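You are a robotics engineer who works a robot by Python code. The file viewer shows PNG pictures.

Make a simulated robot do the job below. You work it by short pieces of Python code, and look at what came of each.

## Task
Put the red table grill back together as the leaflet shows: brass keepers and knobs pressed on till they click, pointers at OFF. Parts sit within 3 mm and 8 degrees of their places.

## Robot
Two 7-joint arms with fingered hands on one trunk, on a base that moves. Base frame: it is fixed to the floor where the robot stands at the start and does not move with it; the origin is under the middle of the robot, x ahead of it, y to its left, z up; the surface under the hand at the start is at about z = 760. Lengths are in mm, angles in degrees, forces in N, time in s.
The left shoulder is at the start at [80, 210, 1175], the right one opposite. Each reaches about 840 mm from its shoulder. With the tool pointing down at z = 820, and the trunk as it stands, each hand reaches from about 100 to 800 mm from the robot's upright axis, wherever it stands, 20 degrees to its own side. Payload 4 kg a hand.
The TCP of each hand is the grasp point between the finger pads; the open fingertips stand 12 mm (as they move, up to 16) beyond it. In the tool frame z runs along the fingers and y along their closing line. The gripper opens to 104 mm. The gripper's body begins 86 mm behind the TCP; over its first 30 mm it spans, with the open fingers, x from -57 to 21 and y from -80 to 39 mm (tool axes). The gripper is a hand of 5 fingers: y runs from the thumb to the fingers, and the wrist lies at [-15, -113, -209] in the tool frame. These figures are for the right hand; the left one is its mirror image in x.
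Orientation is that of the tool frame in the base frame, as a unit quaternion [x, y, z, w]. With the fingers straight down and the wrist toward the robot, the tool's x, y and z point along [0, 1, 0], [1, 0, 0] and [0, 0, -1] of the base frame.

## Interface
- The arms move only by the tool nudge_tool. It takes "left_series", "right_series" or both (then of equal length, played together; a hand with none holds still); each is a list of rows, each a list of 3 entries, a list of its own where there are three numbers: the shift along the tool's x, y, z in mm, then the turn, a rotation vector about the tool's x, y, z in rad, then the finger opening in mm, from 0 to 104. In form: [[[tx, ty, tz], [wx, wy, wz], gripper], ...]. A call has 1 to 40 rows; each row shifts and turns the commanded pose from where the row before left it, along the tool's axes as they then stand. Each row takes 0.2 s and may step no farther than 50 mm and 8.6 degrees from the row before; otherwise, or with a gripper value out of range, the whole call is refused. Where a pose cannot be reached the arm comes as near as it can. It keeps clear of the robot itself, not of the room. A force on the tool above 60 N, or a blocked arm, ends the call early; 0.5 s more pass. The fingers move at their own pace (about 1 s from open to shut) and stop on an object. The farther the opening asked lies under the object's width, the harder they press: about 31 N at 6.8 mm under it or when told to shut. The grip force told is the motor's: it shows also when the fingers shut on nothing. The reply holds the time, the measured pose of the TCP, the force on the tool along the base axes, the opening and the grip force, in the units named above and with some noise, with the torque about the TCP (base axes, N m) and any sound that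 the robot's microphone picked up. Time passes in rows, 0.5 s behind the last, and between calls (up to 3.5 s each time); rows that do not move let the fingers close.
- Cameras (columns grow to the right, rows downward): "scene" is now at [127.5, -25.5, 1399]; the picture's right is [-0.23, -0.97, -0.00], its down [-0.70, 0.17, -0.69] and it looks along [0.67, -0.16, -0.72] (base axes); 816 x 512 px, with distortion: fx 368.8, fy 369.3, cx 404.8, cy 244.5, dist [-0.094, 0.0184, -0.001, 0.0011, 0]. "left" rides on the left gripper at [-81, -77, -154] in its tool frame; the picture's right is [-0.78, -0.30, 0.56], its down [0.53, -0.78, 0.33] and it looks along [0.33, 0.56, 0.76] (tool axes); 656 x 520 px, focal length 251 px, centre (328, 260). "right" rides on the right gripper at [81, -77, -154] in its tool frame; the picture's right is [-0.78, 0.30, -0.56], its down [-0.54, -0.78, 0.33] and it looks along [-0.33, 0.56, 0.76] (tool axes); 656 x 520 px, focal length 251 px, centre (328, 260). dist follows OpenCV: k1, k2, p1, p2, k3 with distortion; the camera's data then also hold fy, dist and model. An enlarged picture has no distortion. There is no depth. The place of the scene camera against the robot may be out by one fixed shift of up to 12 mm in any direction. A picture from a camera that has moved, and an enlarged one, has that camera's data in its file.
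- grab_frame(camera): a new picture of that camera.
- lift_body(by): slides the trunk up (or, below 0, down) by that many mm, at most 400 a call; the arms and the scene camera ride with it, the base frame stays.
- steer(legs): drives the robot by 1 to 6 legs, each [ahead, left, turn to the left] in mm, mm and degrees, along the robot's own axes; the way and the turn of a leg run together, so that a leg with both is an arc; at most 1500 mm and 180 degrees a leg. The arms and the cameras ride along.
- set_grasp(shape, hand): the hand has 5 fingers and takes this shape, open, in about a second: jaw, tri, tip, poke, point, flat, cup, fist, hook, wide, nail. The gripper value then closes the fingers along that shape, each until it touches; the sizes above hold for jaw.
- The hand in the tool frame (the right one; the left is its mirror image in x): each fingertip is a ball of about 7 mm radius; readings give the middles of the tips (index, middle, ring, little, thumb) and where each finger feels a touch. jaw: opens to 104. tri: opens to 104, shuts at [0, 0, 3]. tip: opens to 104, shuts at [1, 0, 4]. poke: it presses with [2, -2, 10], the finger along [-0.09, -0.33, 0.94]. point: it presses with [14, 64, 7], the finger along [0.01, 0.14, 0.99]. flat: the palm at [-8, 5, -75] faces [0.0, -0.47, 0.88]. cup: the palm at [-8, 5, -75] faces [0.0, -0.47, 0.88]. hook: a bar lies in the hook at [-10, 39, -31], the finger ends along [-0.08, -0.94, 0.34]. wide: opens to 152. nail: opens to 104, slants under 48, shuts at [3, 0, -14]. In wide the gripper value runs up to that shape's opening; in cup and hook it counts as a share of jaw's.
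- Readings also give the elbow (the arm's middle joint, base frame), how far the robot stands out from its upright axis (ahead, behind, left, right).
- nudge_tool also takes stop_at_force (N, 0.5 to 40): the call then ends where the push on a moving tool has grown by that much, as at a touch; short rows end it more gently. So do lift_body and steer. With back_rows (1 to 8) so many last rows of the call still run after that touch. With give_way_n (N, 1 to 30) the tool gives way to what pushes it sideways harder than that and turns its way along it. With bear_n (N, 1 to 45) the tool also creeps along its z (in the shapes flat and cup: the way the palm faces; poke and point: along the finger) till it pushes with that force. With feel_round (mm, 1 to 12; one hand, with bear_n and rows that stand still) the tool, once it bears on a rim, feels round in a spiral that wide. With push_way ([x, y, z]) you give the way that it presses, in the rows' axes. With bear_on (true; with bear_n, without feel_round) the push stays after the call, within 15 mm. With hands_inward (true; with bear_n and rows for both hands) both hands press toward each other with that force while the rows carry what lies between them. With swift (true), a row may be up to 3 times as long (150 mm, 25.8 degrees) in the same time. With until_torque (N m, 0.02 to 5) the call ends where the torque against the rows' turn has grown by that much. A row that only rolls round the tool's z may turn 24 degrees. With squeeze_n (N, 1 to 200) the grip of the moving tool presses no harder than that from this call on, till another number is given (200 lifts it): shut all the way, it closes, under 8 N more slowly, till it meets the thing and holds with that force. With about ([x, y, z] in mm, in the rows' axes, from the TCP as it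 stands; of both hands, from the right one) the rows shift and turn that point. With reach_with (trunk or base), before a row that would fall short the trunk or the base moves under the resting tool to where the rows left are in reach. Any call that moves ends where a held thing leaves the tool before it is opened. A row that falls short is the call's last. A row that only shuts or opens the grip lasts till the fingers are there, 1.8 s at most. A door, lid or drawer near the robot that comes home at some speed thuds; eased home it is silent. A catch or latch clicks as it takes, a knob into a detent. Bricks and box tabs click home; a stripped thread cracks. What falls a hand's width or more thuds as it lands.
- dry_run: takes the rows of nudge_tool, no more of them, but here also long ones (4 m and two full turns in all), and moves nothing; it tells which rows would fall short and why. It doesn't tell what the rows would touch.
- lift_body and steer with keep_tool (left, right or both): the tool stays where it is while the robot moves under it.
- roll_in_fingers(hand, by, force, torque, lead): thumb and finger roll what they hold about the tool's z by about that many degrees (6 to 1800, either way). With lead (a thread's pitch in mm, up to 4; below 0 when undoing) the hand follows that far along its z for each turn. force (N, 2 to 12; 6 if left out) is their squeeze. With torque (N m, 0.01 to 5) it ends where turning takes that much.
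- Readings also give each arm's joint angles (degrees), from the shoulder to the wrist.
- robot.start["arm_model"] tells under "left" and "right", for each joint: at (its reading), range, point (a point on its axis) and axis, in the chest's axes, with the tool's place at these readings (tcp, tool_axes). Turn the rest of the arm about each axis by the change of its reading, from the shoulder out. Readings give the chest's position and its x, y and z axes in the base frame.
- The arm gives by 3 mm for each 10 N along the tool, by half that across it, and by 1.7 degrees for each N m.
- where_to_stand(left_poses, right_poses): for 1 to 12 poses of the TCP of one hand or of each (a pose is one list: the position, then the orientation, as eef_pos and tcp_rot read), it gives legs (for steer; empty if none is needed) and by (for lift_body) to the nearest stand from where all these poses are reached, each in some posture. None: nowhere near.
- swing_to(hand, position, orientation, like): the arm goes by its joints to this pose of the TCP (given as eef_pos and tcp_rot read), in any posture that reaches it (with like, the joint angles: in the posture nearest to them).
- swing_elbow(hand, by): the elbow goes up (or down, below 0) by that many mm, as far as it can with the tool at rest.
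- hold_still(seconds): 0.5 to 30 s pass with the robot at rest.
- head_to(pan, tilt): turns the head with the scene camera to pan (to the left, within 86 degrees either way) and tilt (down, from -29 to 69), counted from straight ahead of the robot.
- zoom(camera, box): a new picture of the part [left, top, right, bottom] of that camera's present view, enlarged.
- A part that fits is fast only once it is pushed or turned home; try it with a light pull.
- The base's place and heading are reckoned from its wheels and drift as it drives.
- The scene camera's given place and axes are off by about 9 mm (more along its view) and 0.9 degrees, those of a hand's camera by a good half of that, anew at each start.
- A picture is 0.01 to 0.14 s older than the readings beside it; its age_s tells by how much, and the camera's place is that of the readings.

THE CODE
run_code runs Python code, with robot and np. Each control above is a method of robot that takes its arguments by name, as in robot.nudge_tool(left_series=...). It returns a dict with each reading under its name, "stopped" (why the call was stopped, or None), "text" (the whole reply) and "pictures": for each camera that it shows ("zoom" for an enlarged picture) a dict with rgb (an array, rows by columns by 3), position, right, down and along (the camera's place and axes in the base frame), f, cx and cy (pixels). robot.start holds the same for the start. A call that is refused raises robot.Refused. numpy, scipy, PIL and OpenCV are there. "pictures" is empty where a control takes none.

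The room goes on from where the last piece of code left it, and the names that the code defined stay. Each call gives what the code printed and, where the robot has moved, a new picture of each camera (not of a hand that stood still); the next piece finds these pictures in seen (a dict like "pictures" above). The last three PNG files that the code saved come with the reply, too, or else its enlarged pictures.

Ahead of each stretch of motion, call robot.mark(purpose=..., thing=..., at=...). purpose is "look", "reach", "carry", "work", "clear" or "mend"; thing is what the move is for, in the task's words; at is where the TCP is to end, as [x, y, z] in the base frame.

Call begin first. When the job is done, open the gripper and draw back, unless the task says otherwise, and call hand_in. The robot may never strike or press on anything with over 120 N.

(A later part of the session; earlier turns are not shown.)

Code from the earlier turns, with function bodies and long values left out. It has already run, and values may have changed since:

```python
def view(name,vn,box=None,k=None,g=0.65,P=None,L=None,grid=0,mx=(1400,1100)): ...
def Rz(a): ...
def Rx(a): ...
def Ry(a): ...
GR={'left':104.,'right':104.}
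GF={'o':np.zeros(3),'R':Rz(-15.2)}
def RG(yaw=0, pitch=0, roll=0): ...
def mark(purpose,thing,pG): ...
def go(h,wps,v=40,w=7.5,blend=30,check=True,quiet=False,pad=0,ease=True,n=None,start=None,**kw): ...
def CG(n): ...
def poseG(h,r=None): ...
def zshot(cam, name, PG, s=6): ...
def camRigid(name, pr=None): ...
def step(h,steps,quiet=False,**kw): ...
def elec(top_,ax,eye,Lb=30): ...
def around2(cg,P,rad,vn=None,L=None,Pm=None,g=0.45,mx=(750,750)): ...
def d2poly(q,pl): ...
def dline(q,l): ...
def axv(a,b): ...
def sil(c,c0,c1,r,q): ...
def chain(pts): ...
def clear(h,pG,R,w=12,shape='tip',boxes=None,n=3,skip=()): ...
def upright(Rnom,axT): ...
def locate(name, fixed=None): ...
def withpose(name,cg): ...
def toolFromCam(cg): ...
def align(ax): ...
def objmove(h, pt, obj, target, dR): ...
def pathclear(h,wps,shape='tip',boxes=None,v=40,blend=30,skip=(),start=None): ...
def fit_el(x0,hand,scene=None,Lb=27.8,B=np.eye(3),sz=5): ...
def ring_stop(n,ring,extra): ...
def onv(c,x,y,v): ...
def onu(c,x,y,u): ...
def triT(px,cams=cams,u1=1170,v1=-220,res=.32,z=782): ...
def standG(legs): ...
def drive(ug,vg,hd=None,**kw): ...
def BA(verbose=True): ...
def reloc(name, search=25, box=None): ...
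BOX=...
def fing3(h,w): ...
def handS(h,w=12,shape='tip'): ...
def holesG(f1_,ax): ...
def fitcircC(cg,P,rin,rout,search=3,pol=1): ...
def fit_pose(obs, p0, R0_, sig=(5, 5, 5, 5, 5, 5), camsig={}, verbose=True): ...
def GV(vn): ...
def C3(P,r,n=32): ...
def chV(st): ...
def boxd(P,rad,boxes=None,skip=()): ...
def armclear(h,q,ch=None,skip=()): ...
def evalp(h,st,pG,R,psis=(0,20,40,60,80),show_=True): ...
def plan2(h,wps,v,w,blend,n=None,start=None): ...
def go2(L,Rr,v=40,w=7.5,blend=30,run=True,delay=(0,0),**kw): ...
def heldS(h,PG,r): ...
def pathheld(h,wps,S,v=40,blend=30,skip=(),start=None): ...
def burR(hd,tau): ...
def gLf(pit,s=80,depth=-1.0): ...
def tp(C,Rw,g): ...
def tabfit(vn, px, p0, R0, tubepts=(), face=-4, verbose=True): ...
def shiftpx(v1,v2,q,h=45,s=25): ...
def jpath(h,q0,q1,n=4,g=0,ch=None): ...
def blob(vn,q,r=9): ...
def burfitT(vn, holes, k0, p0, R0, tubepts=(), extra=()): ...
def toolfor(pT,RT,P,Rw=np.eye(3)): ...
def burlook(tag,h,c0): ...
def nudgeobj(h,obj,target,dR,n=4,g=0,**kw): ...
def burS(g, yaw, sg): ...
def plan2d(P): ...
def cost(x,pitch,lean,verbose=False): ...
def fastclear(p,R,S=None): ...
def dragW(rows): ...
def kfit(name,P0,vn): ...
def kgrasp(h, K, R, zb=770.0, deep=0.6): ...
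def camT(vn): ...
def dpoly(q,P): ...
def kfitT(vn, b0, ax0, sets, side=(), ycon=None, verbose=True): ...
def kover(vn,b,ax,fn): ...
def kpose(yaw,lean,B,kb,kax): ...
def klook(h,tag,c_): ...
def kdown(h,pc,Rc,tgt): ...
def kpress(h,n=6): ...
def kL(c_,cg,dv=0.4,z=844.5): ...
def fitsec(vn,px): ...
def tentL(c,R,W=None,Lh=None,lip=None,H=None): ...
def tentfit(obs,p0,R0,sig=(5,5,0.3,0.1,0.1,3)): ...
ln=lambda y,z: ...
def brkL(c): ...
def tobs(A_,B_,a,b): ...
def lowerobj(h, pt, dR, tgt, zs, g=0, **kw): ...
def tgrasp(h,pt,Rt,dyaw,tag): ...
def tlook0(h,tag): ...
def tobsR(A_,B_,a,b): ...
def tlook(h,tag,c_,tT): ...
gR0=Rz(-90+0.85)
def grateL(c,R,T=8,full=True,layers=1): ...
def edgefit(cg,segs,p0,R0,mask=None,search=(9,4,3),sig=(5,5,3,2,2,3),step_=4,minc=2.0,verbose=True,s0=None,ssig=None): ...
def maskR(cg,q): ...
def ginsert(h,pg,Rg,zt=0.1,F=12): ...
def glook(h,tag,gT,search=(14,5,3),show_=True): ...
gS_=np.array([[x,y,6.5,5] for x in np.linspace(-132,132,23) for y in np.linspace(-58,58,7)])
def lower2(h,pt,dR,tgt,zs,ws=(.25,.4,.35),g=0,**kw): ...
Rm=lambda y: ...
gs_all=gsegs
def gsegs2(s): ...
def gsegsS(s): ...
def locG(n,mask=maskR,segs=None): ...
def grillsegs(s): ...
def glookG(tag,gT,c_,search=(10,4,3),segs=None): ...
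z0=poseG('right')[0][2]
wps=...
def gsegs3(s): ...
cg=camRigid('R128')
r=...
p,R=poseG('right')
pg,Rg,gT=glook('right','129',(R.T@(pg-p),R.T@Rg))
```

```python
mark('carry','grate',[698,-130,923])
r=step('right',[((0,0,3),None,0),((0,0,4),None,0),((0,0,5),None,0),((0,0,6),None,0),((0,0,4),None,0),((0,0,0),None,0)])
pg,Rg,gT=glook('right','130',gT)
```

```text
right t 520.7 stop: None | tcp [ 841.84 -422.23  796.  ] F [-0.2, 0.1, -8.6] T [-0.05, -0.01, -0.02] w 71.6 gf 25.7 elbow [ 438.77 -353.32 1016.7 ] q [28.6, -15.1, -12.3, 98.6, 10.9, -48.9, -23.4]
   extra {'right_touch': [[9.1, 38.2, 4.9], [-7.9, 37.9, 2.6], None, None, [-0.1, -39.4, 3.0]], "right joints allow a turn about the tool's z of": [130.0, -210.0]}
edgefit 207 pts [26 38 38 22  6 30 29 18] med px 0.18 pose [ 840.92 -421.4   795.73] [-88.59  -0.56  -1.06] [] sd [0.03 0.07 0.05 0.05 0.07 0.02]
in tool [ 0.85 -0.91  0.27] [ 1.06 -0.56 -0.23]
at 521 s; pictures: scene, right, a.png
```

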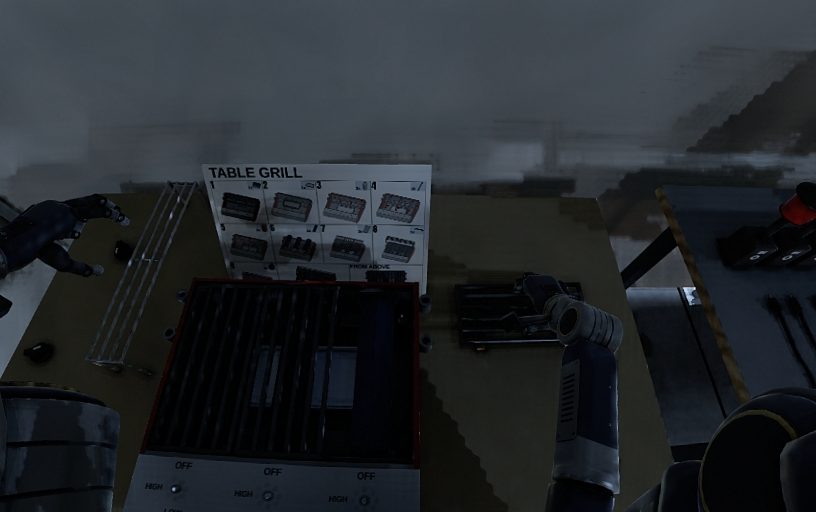

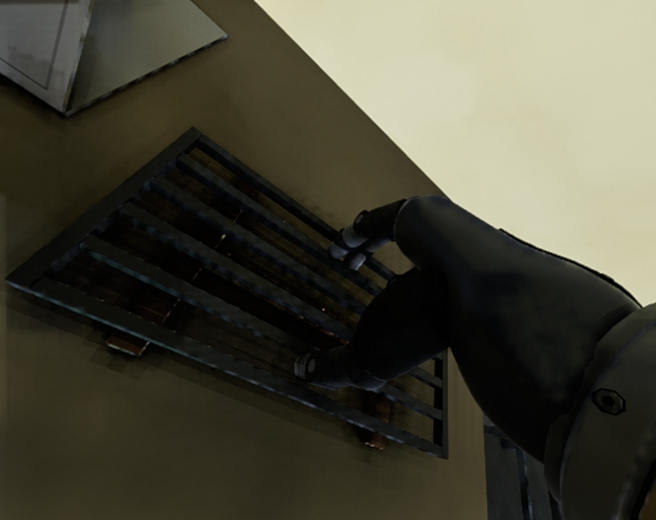

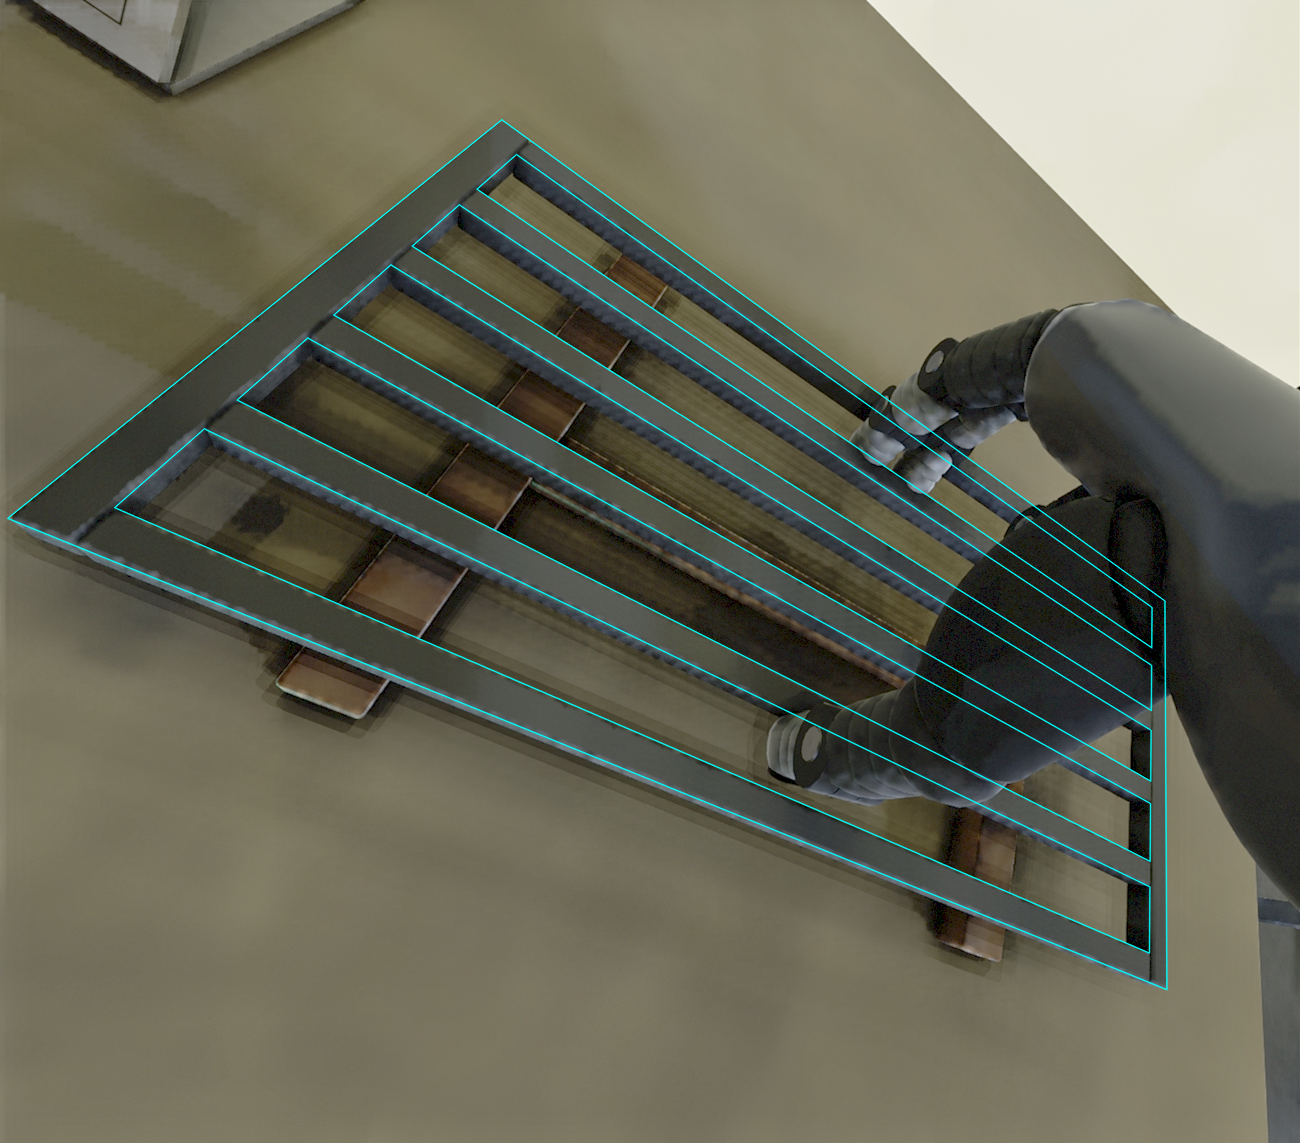

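```python
BOX['grates']=([770,-530,760],[915,-330,771])
Rf=GF['R']@gT[1].T;Rm=lambda y:GF['R']@Rz(y-90)@gT[1].T
wps=[([835,-420,890],Rm(3),0),([790,-395,960],Rm(30),0),([712,-240,960],Rm(82),0),([700.5,-128.5,950],Rf,0)]
print(pathheld('right',wps,gS_-[0,0,1.5,0],blend=45,skip=('grates',)))
r=go('right',wps,v=25,w=5,blend=45,pad=1);print(r.get('heard'))
pg,Rg,gT,cg,ps,Rs=glookG('131',gT,-130,search=(20,9,4,3),segs=gs_all)
```

```text
((11.7, 'back2'), [700.0, -129.0, 950.0])
right t 526.5 stop: None | tcp [ 699.62 -127.5   949.6 ] F [-0.1, 0.8, -8.6] T [0.04, -0.02, -0.01] w 71.8 gf 26.0 elbow [ 513.42 -407.17 1005.  ] q [-4.7, 0.6, -34.1, 116.6, 29.3, -90.9, -43.3]
   extra {'right_touch': [[8.5, 37.8, 4.6], [-9.8, 38.4, 3.9], None, None, [1.9, -40.1, 2.2]], "right joints allow a turn about the tool's z of": [100.0, -200.0]}
None
locate R131 6 pts, shift [-0.67 -2.35  0.28  0.12 -0.12 -0.05] med res 0.17 max 2.3
edgefit 57 pts [29 22  0  6] med px 0.23 pose [ 623.41 -208.66 1092.31] [ 0.17  0.07 -0.43] [] sd [0.25 0.25 0.31 0.04 0.05 0.03]
edgefit 260 pts [51 39 40 27 26 30 30 17] med px 0.18 pose [ 697.97 -129.49  949.62] [-0.83 -1.16  0.79] [] sd [0.07 0.03 0.05 0.07 0.05 0.02]
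in tool [ 0.8  -0.74  1.25] [ 0.75 -1.8   0.28]
edgefit 200 pts [29 29 29 29 14 29  4  3  4 30] med px 0.53 pose [ 697.4  -130.54  949.61] [-0.69 -1.16  0.78] [] sd [0.04 0.05 0.01 0.01 0.01 0.03]
at 526 s; pictures: scene, right, a.png, c.png
```

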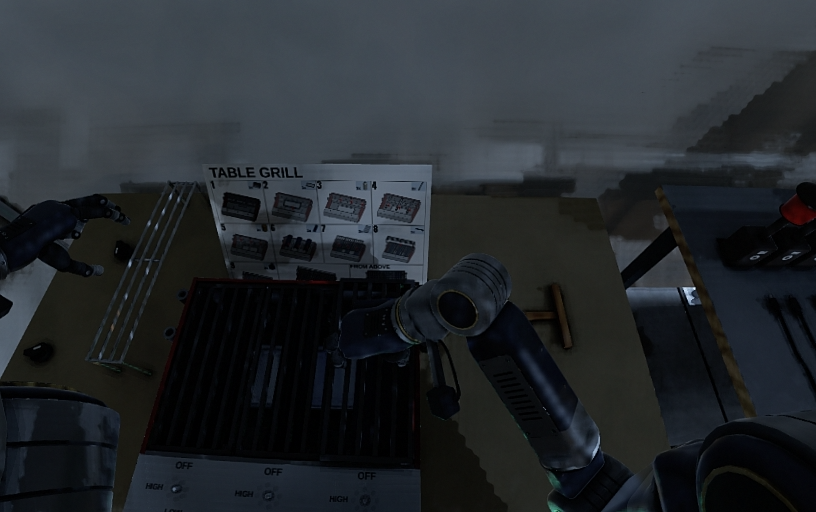

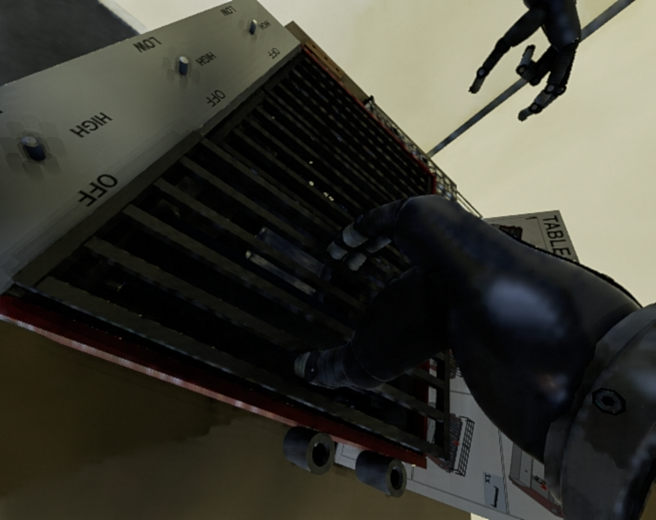

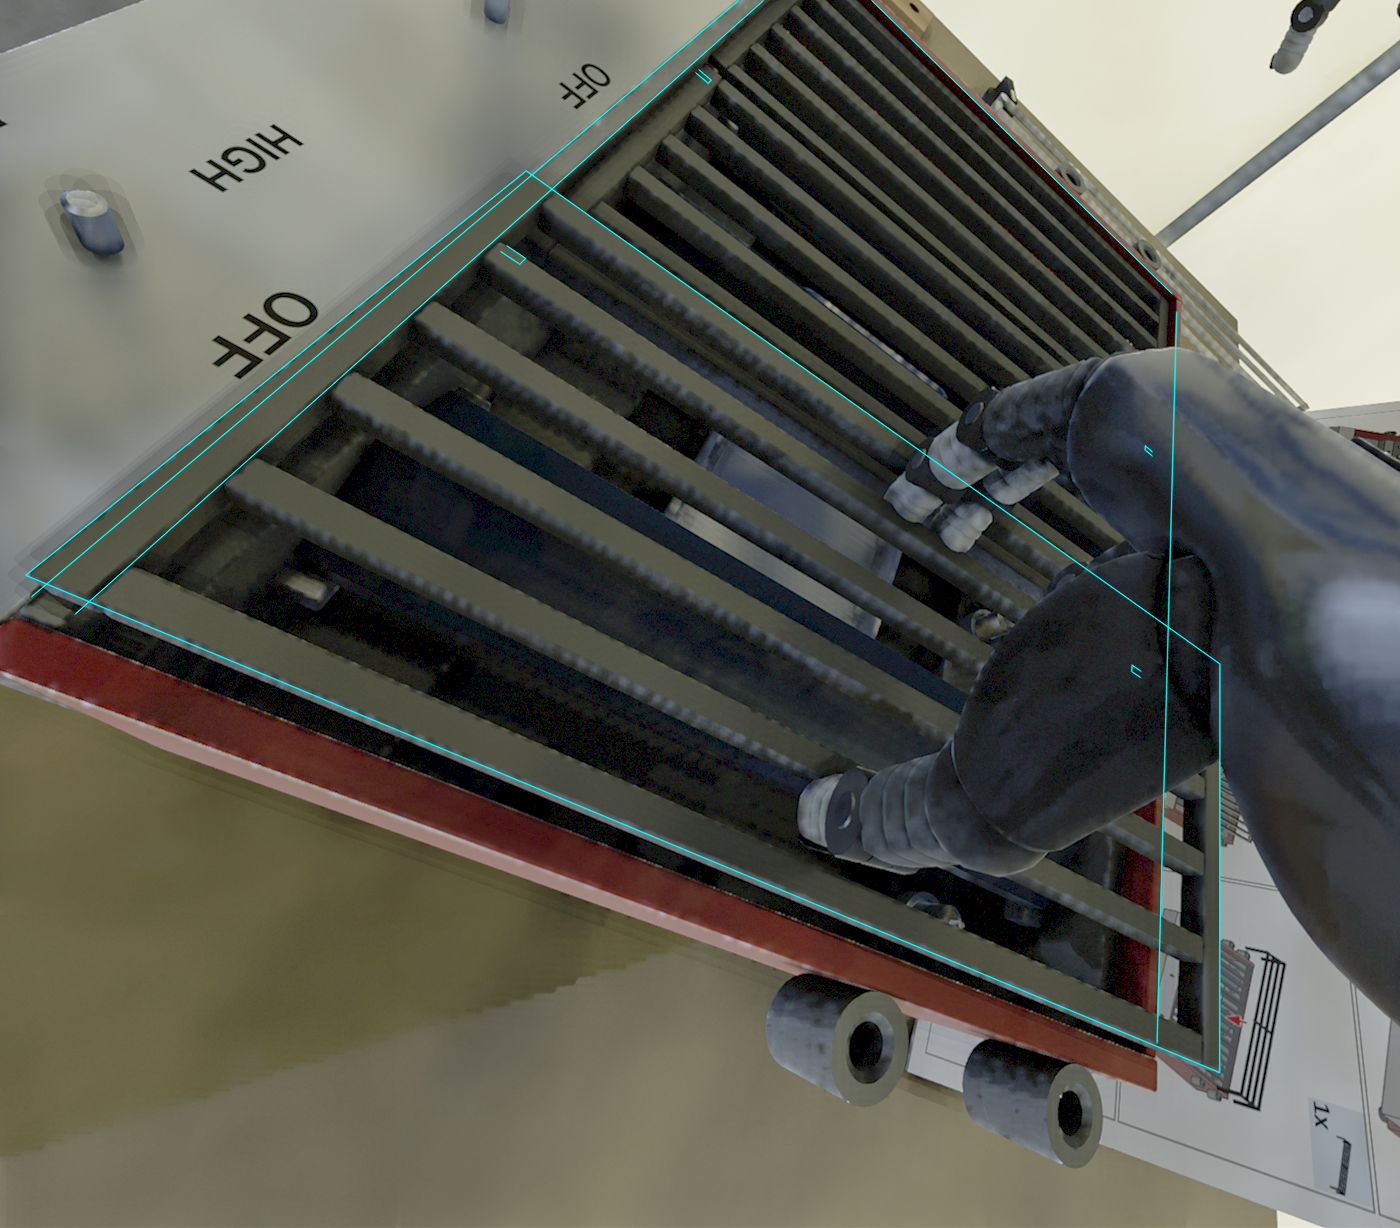

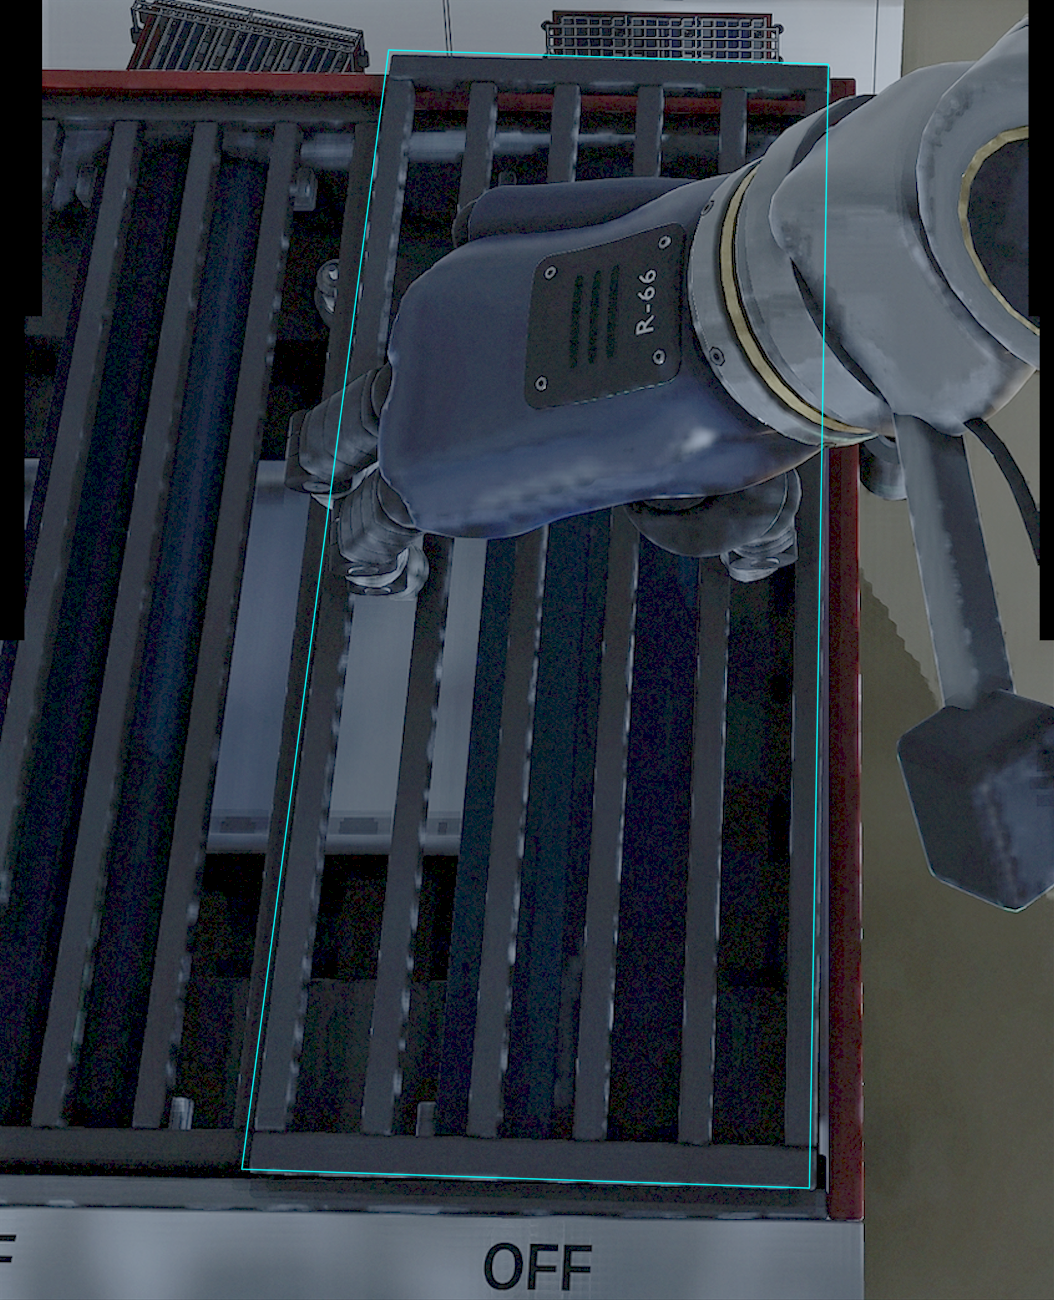

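```python
print(pg, ps, gT)
print(poseG('right'), GR)
```

```text
[ 697.97 -129.49  949.62] [ 697.4  -130.54  949.61] (array([ 0.8 , -0.74,  1.25]), array([[-1.  , -0.01,  0.03],
       [-0.  ,  1.  ,  0.01],
       [-0.03,  0.01, -1.  ]]))
(array([ 699.62, -127.5 ,  949.6 ]), array([[-1.  ,  0.01, -0.01],
       [ 0.01,  1.  ,  0.02],
       [ 0.01,  0.02, -1.  ]])) {'left': 70.0, 'right': 0.0}
at 526 s; pictures: none, as the robot has not moved
```

```python
mark('carry','grate',[700,-128,921])
pt=np.array([697.7,-130.1,949.6])
dR=Rz(0.45)@Ry(1.0)@Rx(-0.5)
zs=[948.5,946.5,943.5,939.5,935,931,927.5,924.5,922,920,918,916,914]
r=lower2('right',pt,dR,[698.2,-130.7],zs,stop_at_force=6.5)
pg,Rg,gT,cg,ps,Rs=glookG('132',gT,-130)
```

```text
right t 528.5 stop: stopped in row 8 (right hand): the force on the tool changed by as much as was asked; the commanded pose now lies on the row's line, as far along as the tool got | tcp [ 701.45 -129.12  934.4 ] F [-0.3, -0.6, -6.1] T [-0.07, -0.02, 0.01] w 72.7 gf 25.7 elbow [ 511.3  -408.19 1003.6 ] q [-4.5, 0.3, -33.6, 113.7, 29.7, -89.9, -45.3]
   extra {'right_touch': [[8.5, 37.8, 3.6], [-9.3, 38.7, 3.6], None, None, [-1.0, -39.7, 3.1]], "right joints allow a turn about the tool's z of": [100.0, -190.0], 'stopped in row 8 (right hand)': "the force on the tool changed by as much as was asked; the commanded pose now lies on the row's line, as far along as the tool got"}
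locate R132 5 pts, shift [-1.35 -1.51  0.23  0.09 -0.11 -0.01] med res 0.11 max 1.5
edgefit 52 pts [23 22  0  7] med px 0.20 pose [ 628.1  -208.44 1079.72] [ 0.22  0.01 -0.45] [] sd [0.25 0.3  0.2  0.03 0.05 0.04]
edgefit 263 pts [56 45 43 24 22 30 28 15] med px 0.13 pose [ 699.7  -130.51  933.98] [ 1.15 -0.27 -0.06] [] sd [0.07 0.02 0.05 0.06 0.05 0.02]
in tool [ 0.11 -0.81  1.22] [ 0.81 -1.89 -0.96]
edgefit 186 pts [29 29 29 29 14 14  4  4  4 30] med px 0.37 pose [ 699.25 -131.28  933.98] [ 1.32 -0.27 -0.06] [] sd [0.05 0.04 0.01 0.01 0.01 0.03]
at 528 s; pictures: scene, right, a.png, c.png
```

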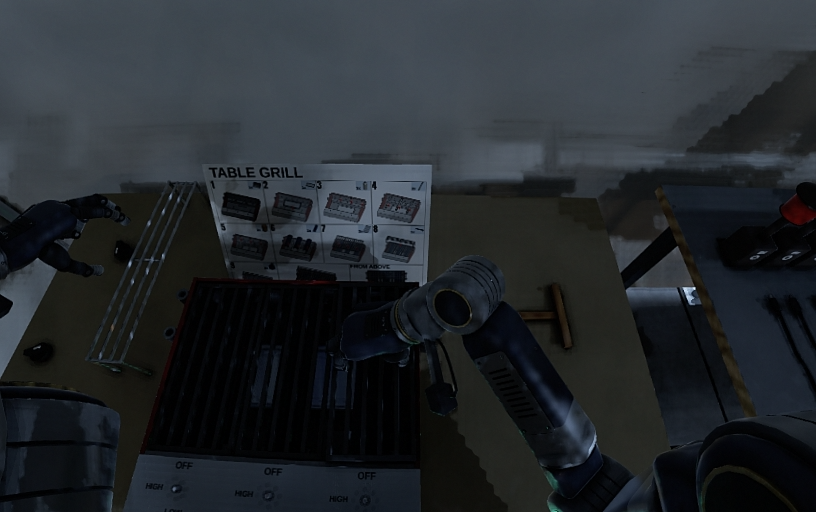

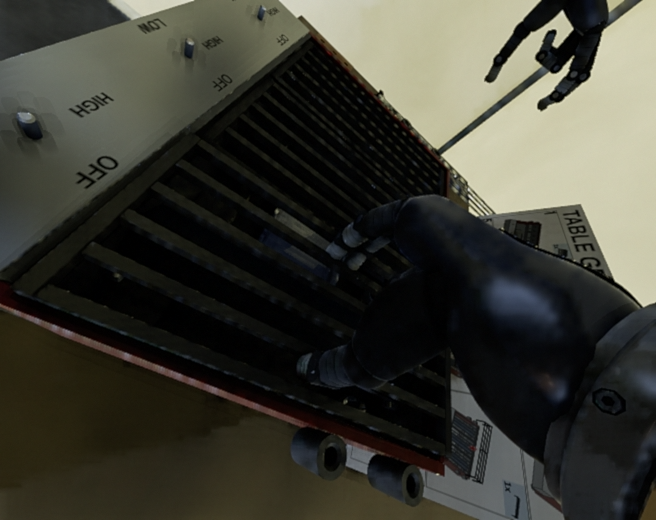

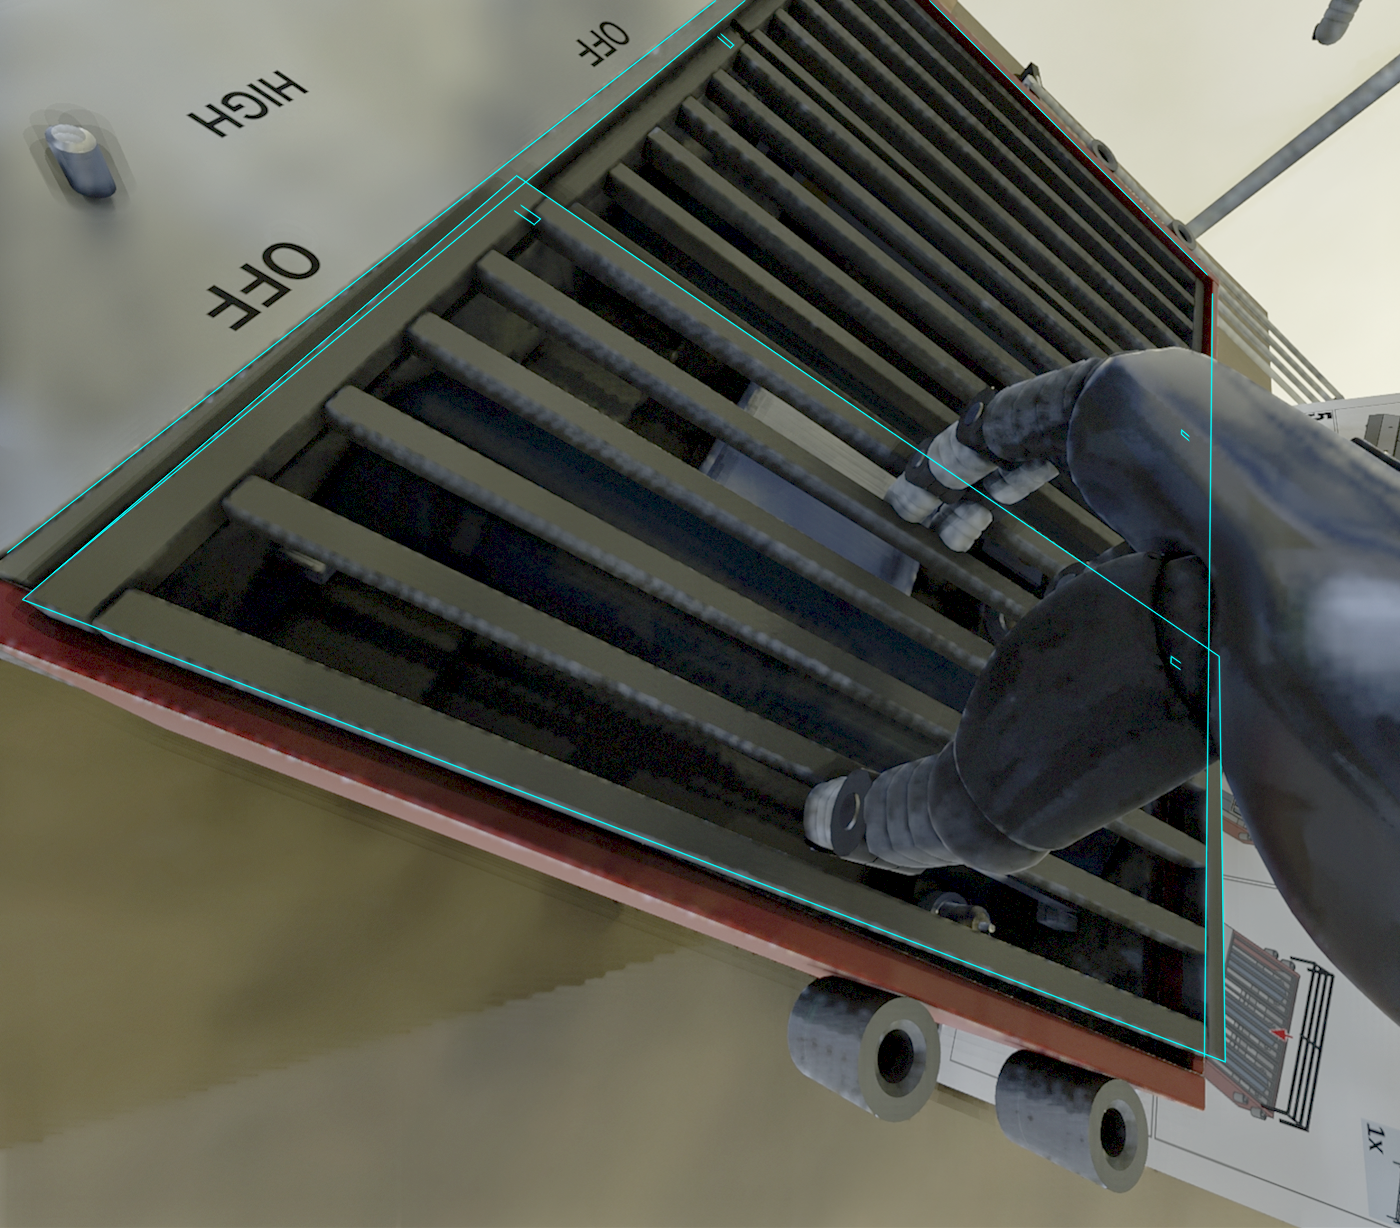

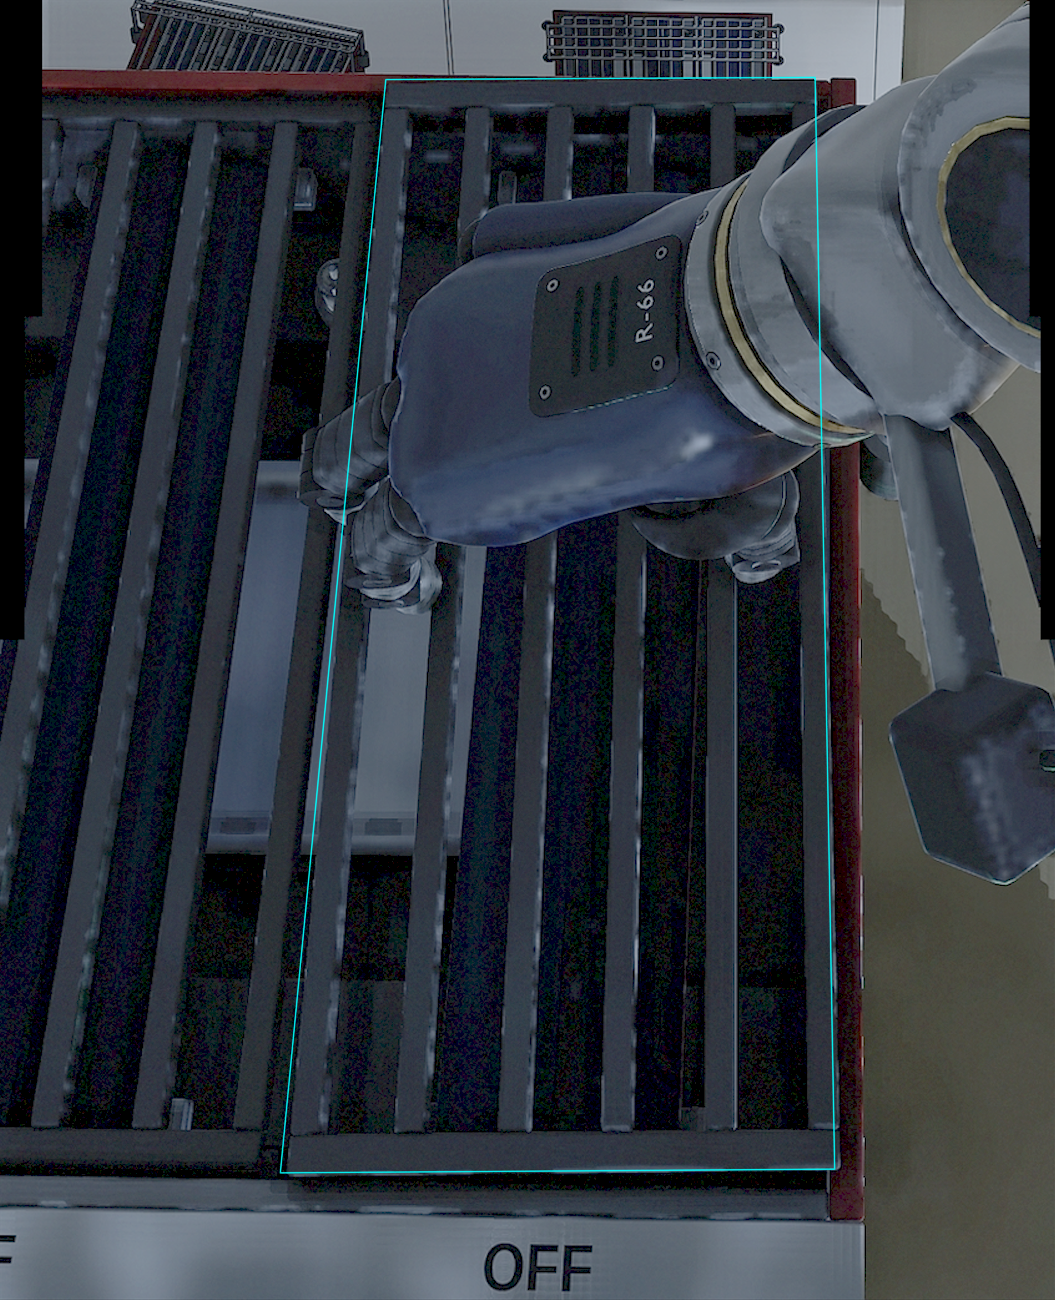

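```python
print(grateL(pg,Rg,0,False)[0].round(1))
pt=np.array([699.5,-130.9,934.0])
dR=Rz(-0.7)
zs=[934.8,934.8,934.5,933,931,928.5,926,923.5,921.5,919.5,917.5,915.5]
r=lower2('right',pt,dR,[698.2,-130.5],zs,ws=(.4,.4,.2),stop_at_force=6.5)
pg,Rg,gT,cg,ps,Rs=glookG('133',gT,-130)
print(grateL(pg,Rg,0,False)[0].round(1))
```

```text
[[ 565.  -195.7  933.4]
 [ 836.9 -190.3  934.7]
 [ 834.4  -65.3  934.5]
 [ 562.5  -70.7  933.3]
 [ 565.  -195.7  933.4]]
right t 531.4 stop: stopped in row 12 (right hand): the force on the tool changed by as much as was asked; the commanded pose now lies on the row's line, as far along as the tool got | tcp [ 700.08 -127.7   921.8 ] F [0.2, 0.4, -5.9] T [0.01, -0.02, 0.0] w 72.2 gf 25.9 elbow [ 499.57 -409.88 1003.6 ] q [-4.3, -1.9, -33.2, 112.5, 28.9, -87.2, -47.1]
   extra {'right_touch': [[7.9, 37.6, 3.9], [-9.4, 38.1, 3.3], None, None, [-0.5, -40.5, 2.9]], "right joints allow a turn about the tool's z of": [100.0, -190.0], 'stopped in row 12 (right hand)': "the force on the tool changed by as much as was asked; the commanded pose now lies on the row's line, as far along as the tool got"}
locate R133 6 pts, shift [-1.1  -1.62 -0.07 -0.1  -0.11  0.02] med res 0.08 max 1.6
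edgefit 58 pts [31 20  2  5] med px 0.17 pose [ 626.35 -207.74 1065.33] [0.08 0.   0.01] [] sd [0.19 0.25 0.15 0.03 0.04 0.02]
edgefit 263 pts [55 45 43 22 22 29 30 17] med px 0.12 pose [ 699.2  -130.33  921.11] [-0.56  0.07  0.13] [] sd [0.07 0.02 0.04 0.06 0.05 0.02]
in tool [-0.33 -0.52  1.35] [ 0.55 -1.72  0.07]
edgefit 188 pts [29 29 29 29 15 15  4  4  4 30] med px 0.38 pose [ 699.26 -130.34  921.11] [-0.54  0.06  0.12] [] sd [0.06 0.04 0.01 0.01 0.01 0.03]
[[ 562.6 -191.5  921.1]
 [ 834.6 -194.2  920.8]
 [ 835.8  -69.2  921.1]
 [ 563.8  -66.5  921.4]
 [ 562.6 -191.5  921.1]]
at 531 s; pictures: scene, right, a.png, c.png
```

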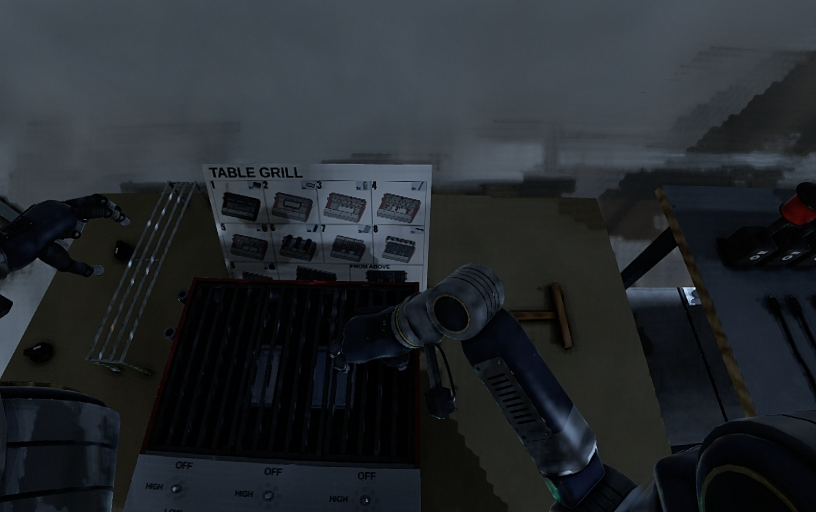

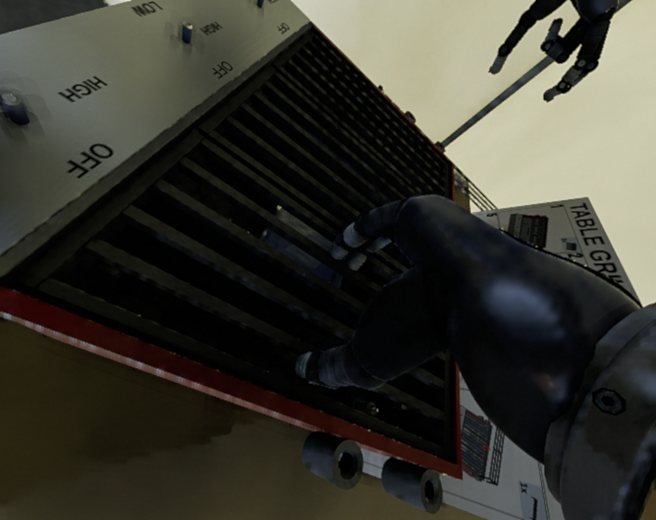

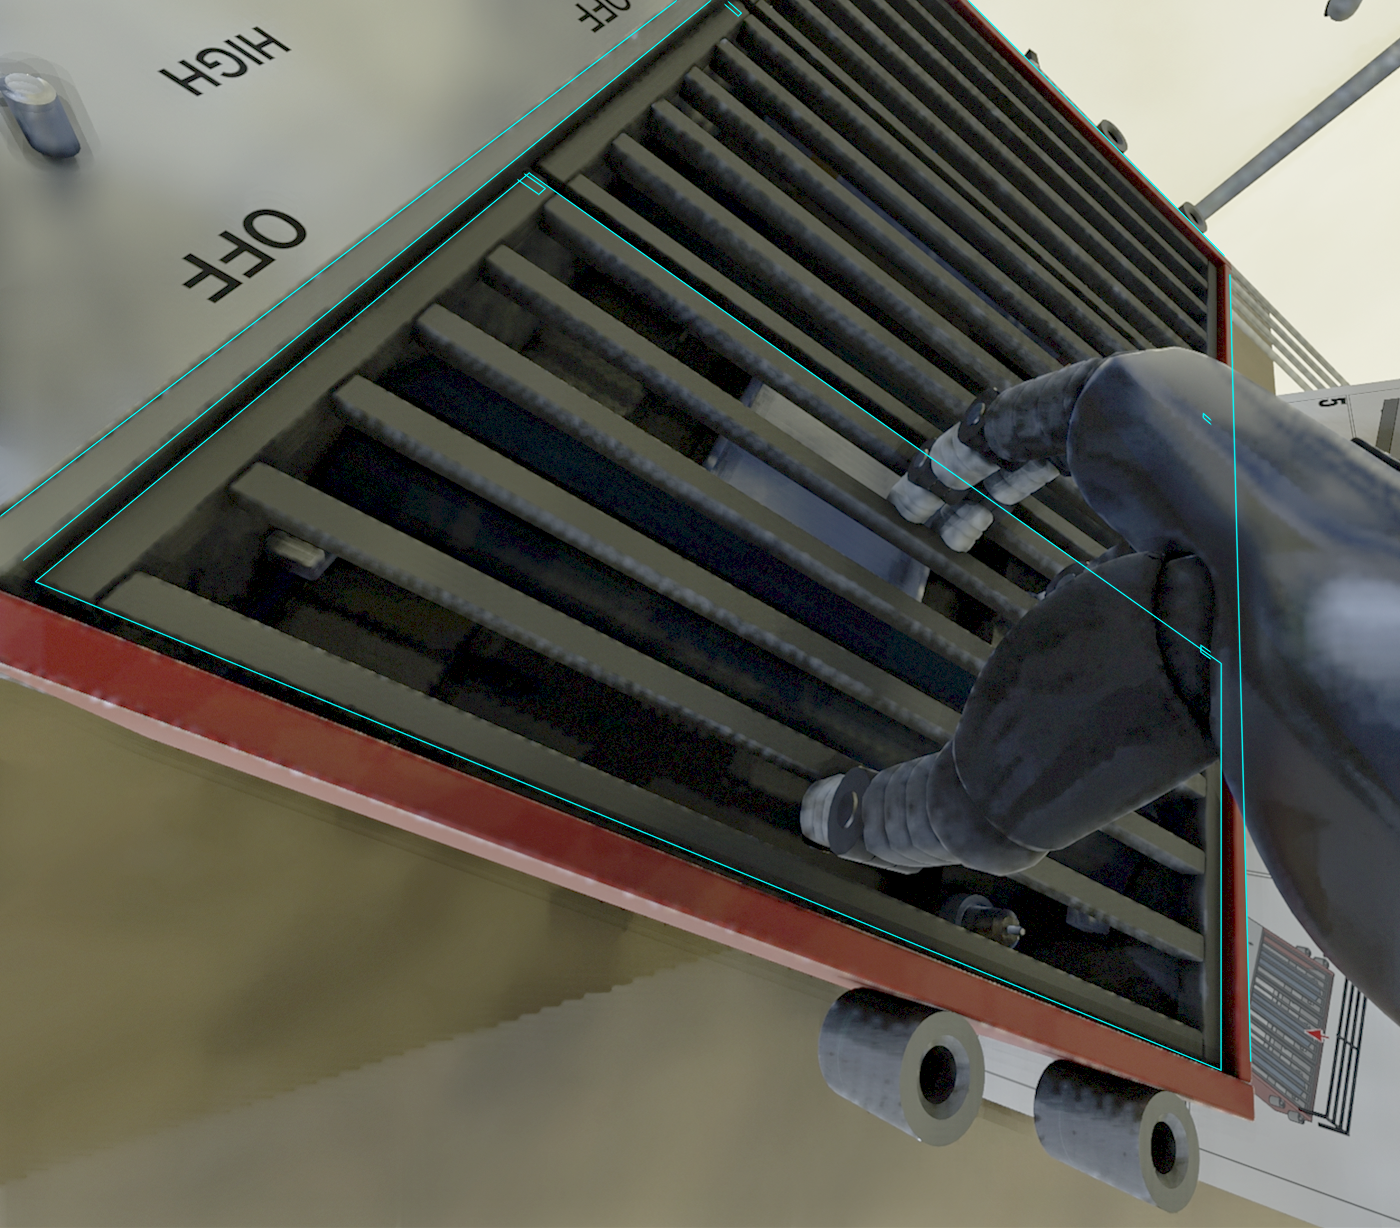

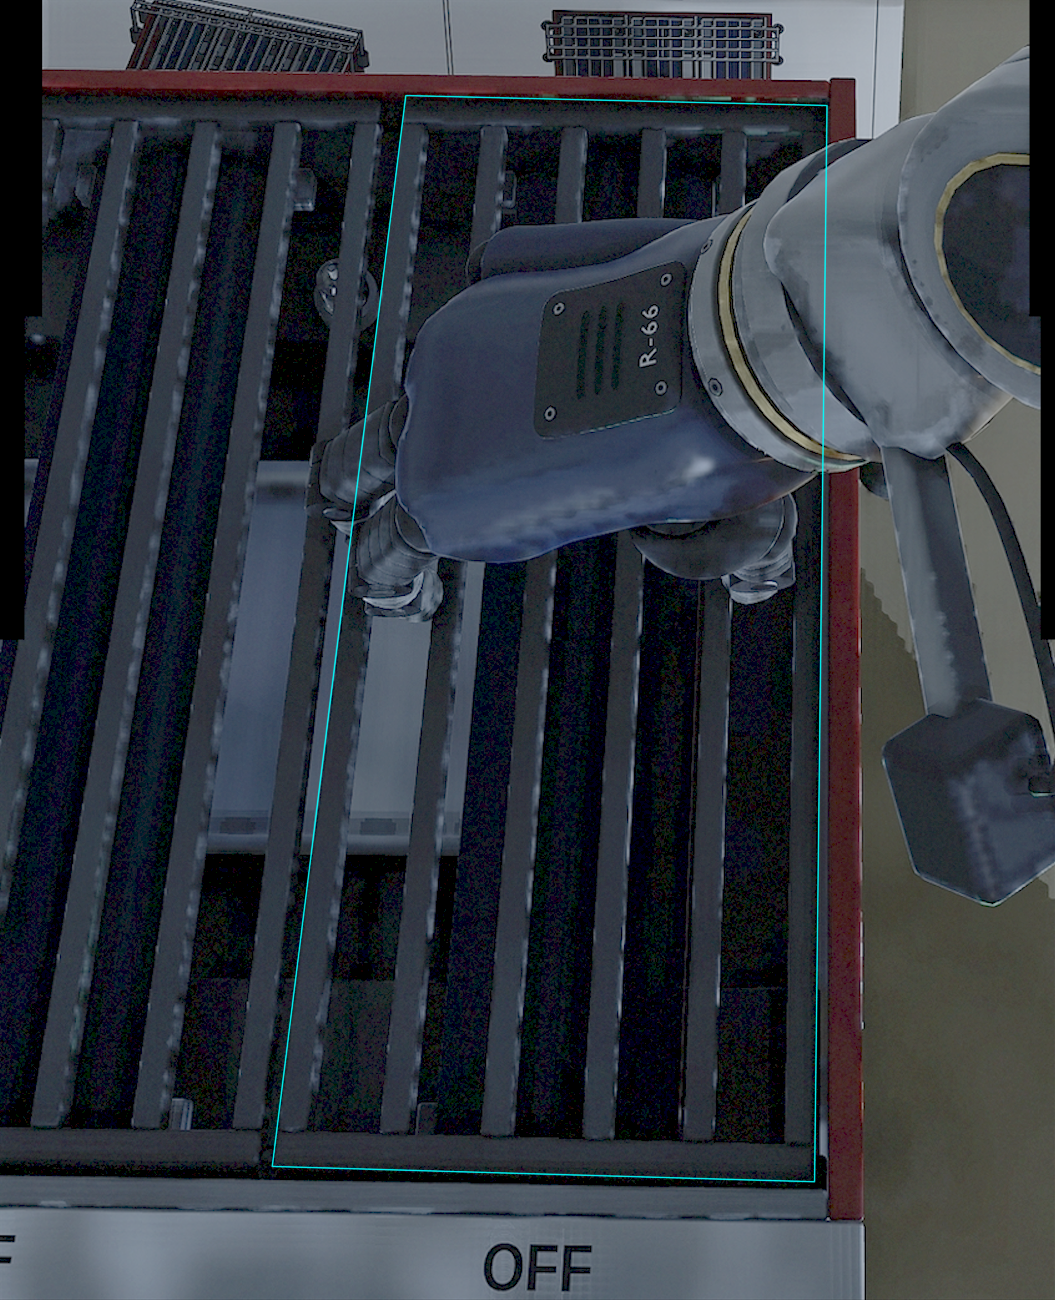

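```python
r=step('right',[([0,0,-1.8],None,0),([0,0,-1.5],None,0)])
mark('clear','grate',[700,-128,940])
r=step('right',[([0,0,0],None,77),([0,0,0],None,77),([0,0,3],None,77),([0,0,6],None,77),([0,0,10],None,77)])
zshot('scene','S134',np.array([[u,v,z] for u in(545,850) for v in(-230,230) for z in(915,930)]),4);cs=CG('S134')
view(cs,'c',g=0.4,L=grateL(pg,Rg,0,False)[:1],mx=(1500,1300))
```

```text
right t 532.1 stop: None | tcp [ 700.05 -127.6   921.3 ] F [0.1, -0.4, -0.2] T [0.04, 0.03, -0.02] w 72.2 gf 26.4 elbow [ 499.57 -409.88 1003.6 ] q [-4.3, -1.9, -33.2, 112.4, 28.9, -87.0, -47.2]
   extra {'right_touch': [[8.1, 38.1, 2.7], [-10.2, 37.4, 3.6], None, None, [-0.4, -40.0, 3.4]], "right joints allow a turn about the tool's z of": [100.0, -190.0]}
right t 534.6 stop: None | tcp [ 699.08 -128.25  937.8 ] F [0.0, 0.1, -0.3] T [0.0, 0.01, -0.02] w 77.5 gf 0.0 elbow [ 509.95 -409.85 1004.5 ] q [-4.7, -0.2, -33.5, 114.6, 29.3, -89.7, -44.5]
   extra {"right joints allow a turn about the tool's z of": [100.0, -190.0]}
at 535 s; pictures: scene, right, c.png
```

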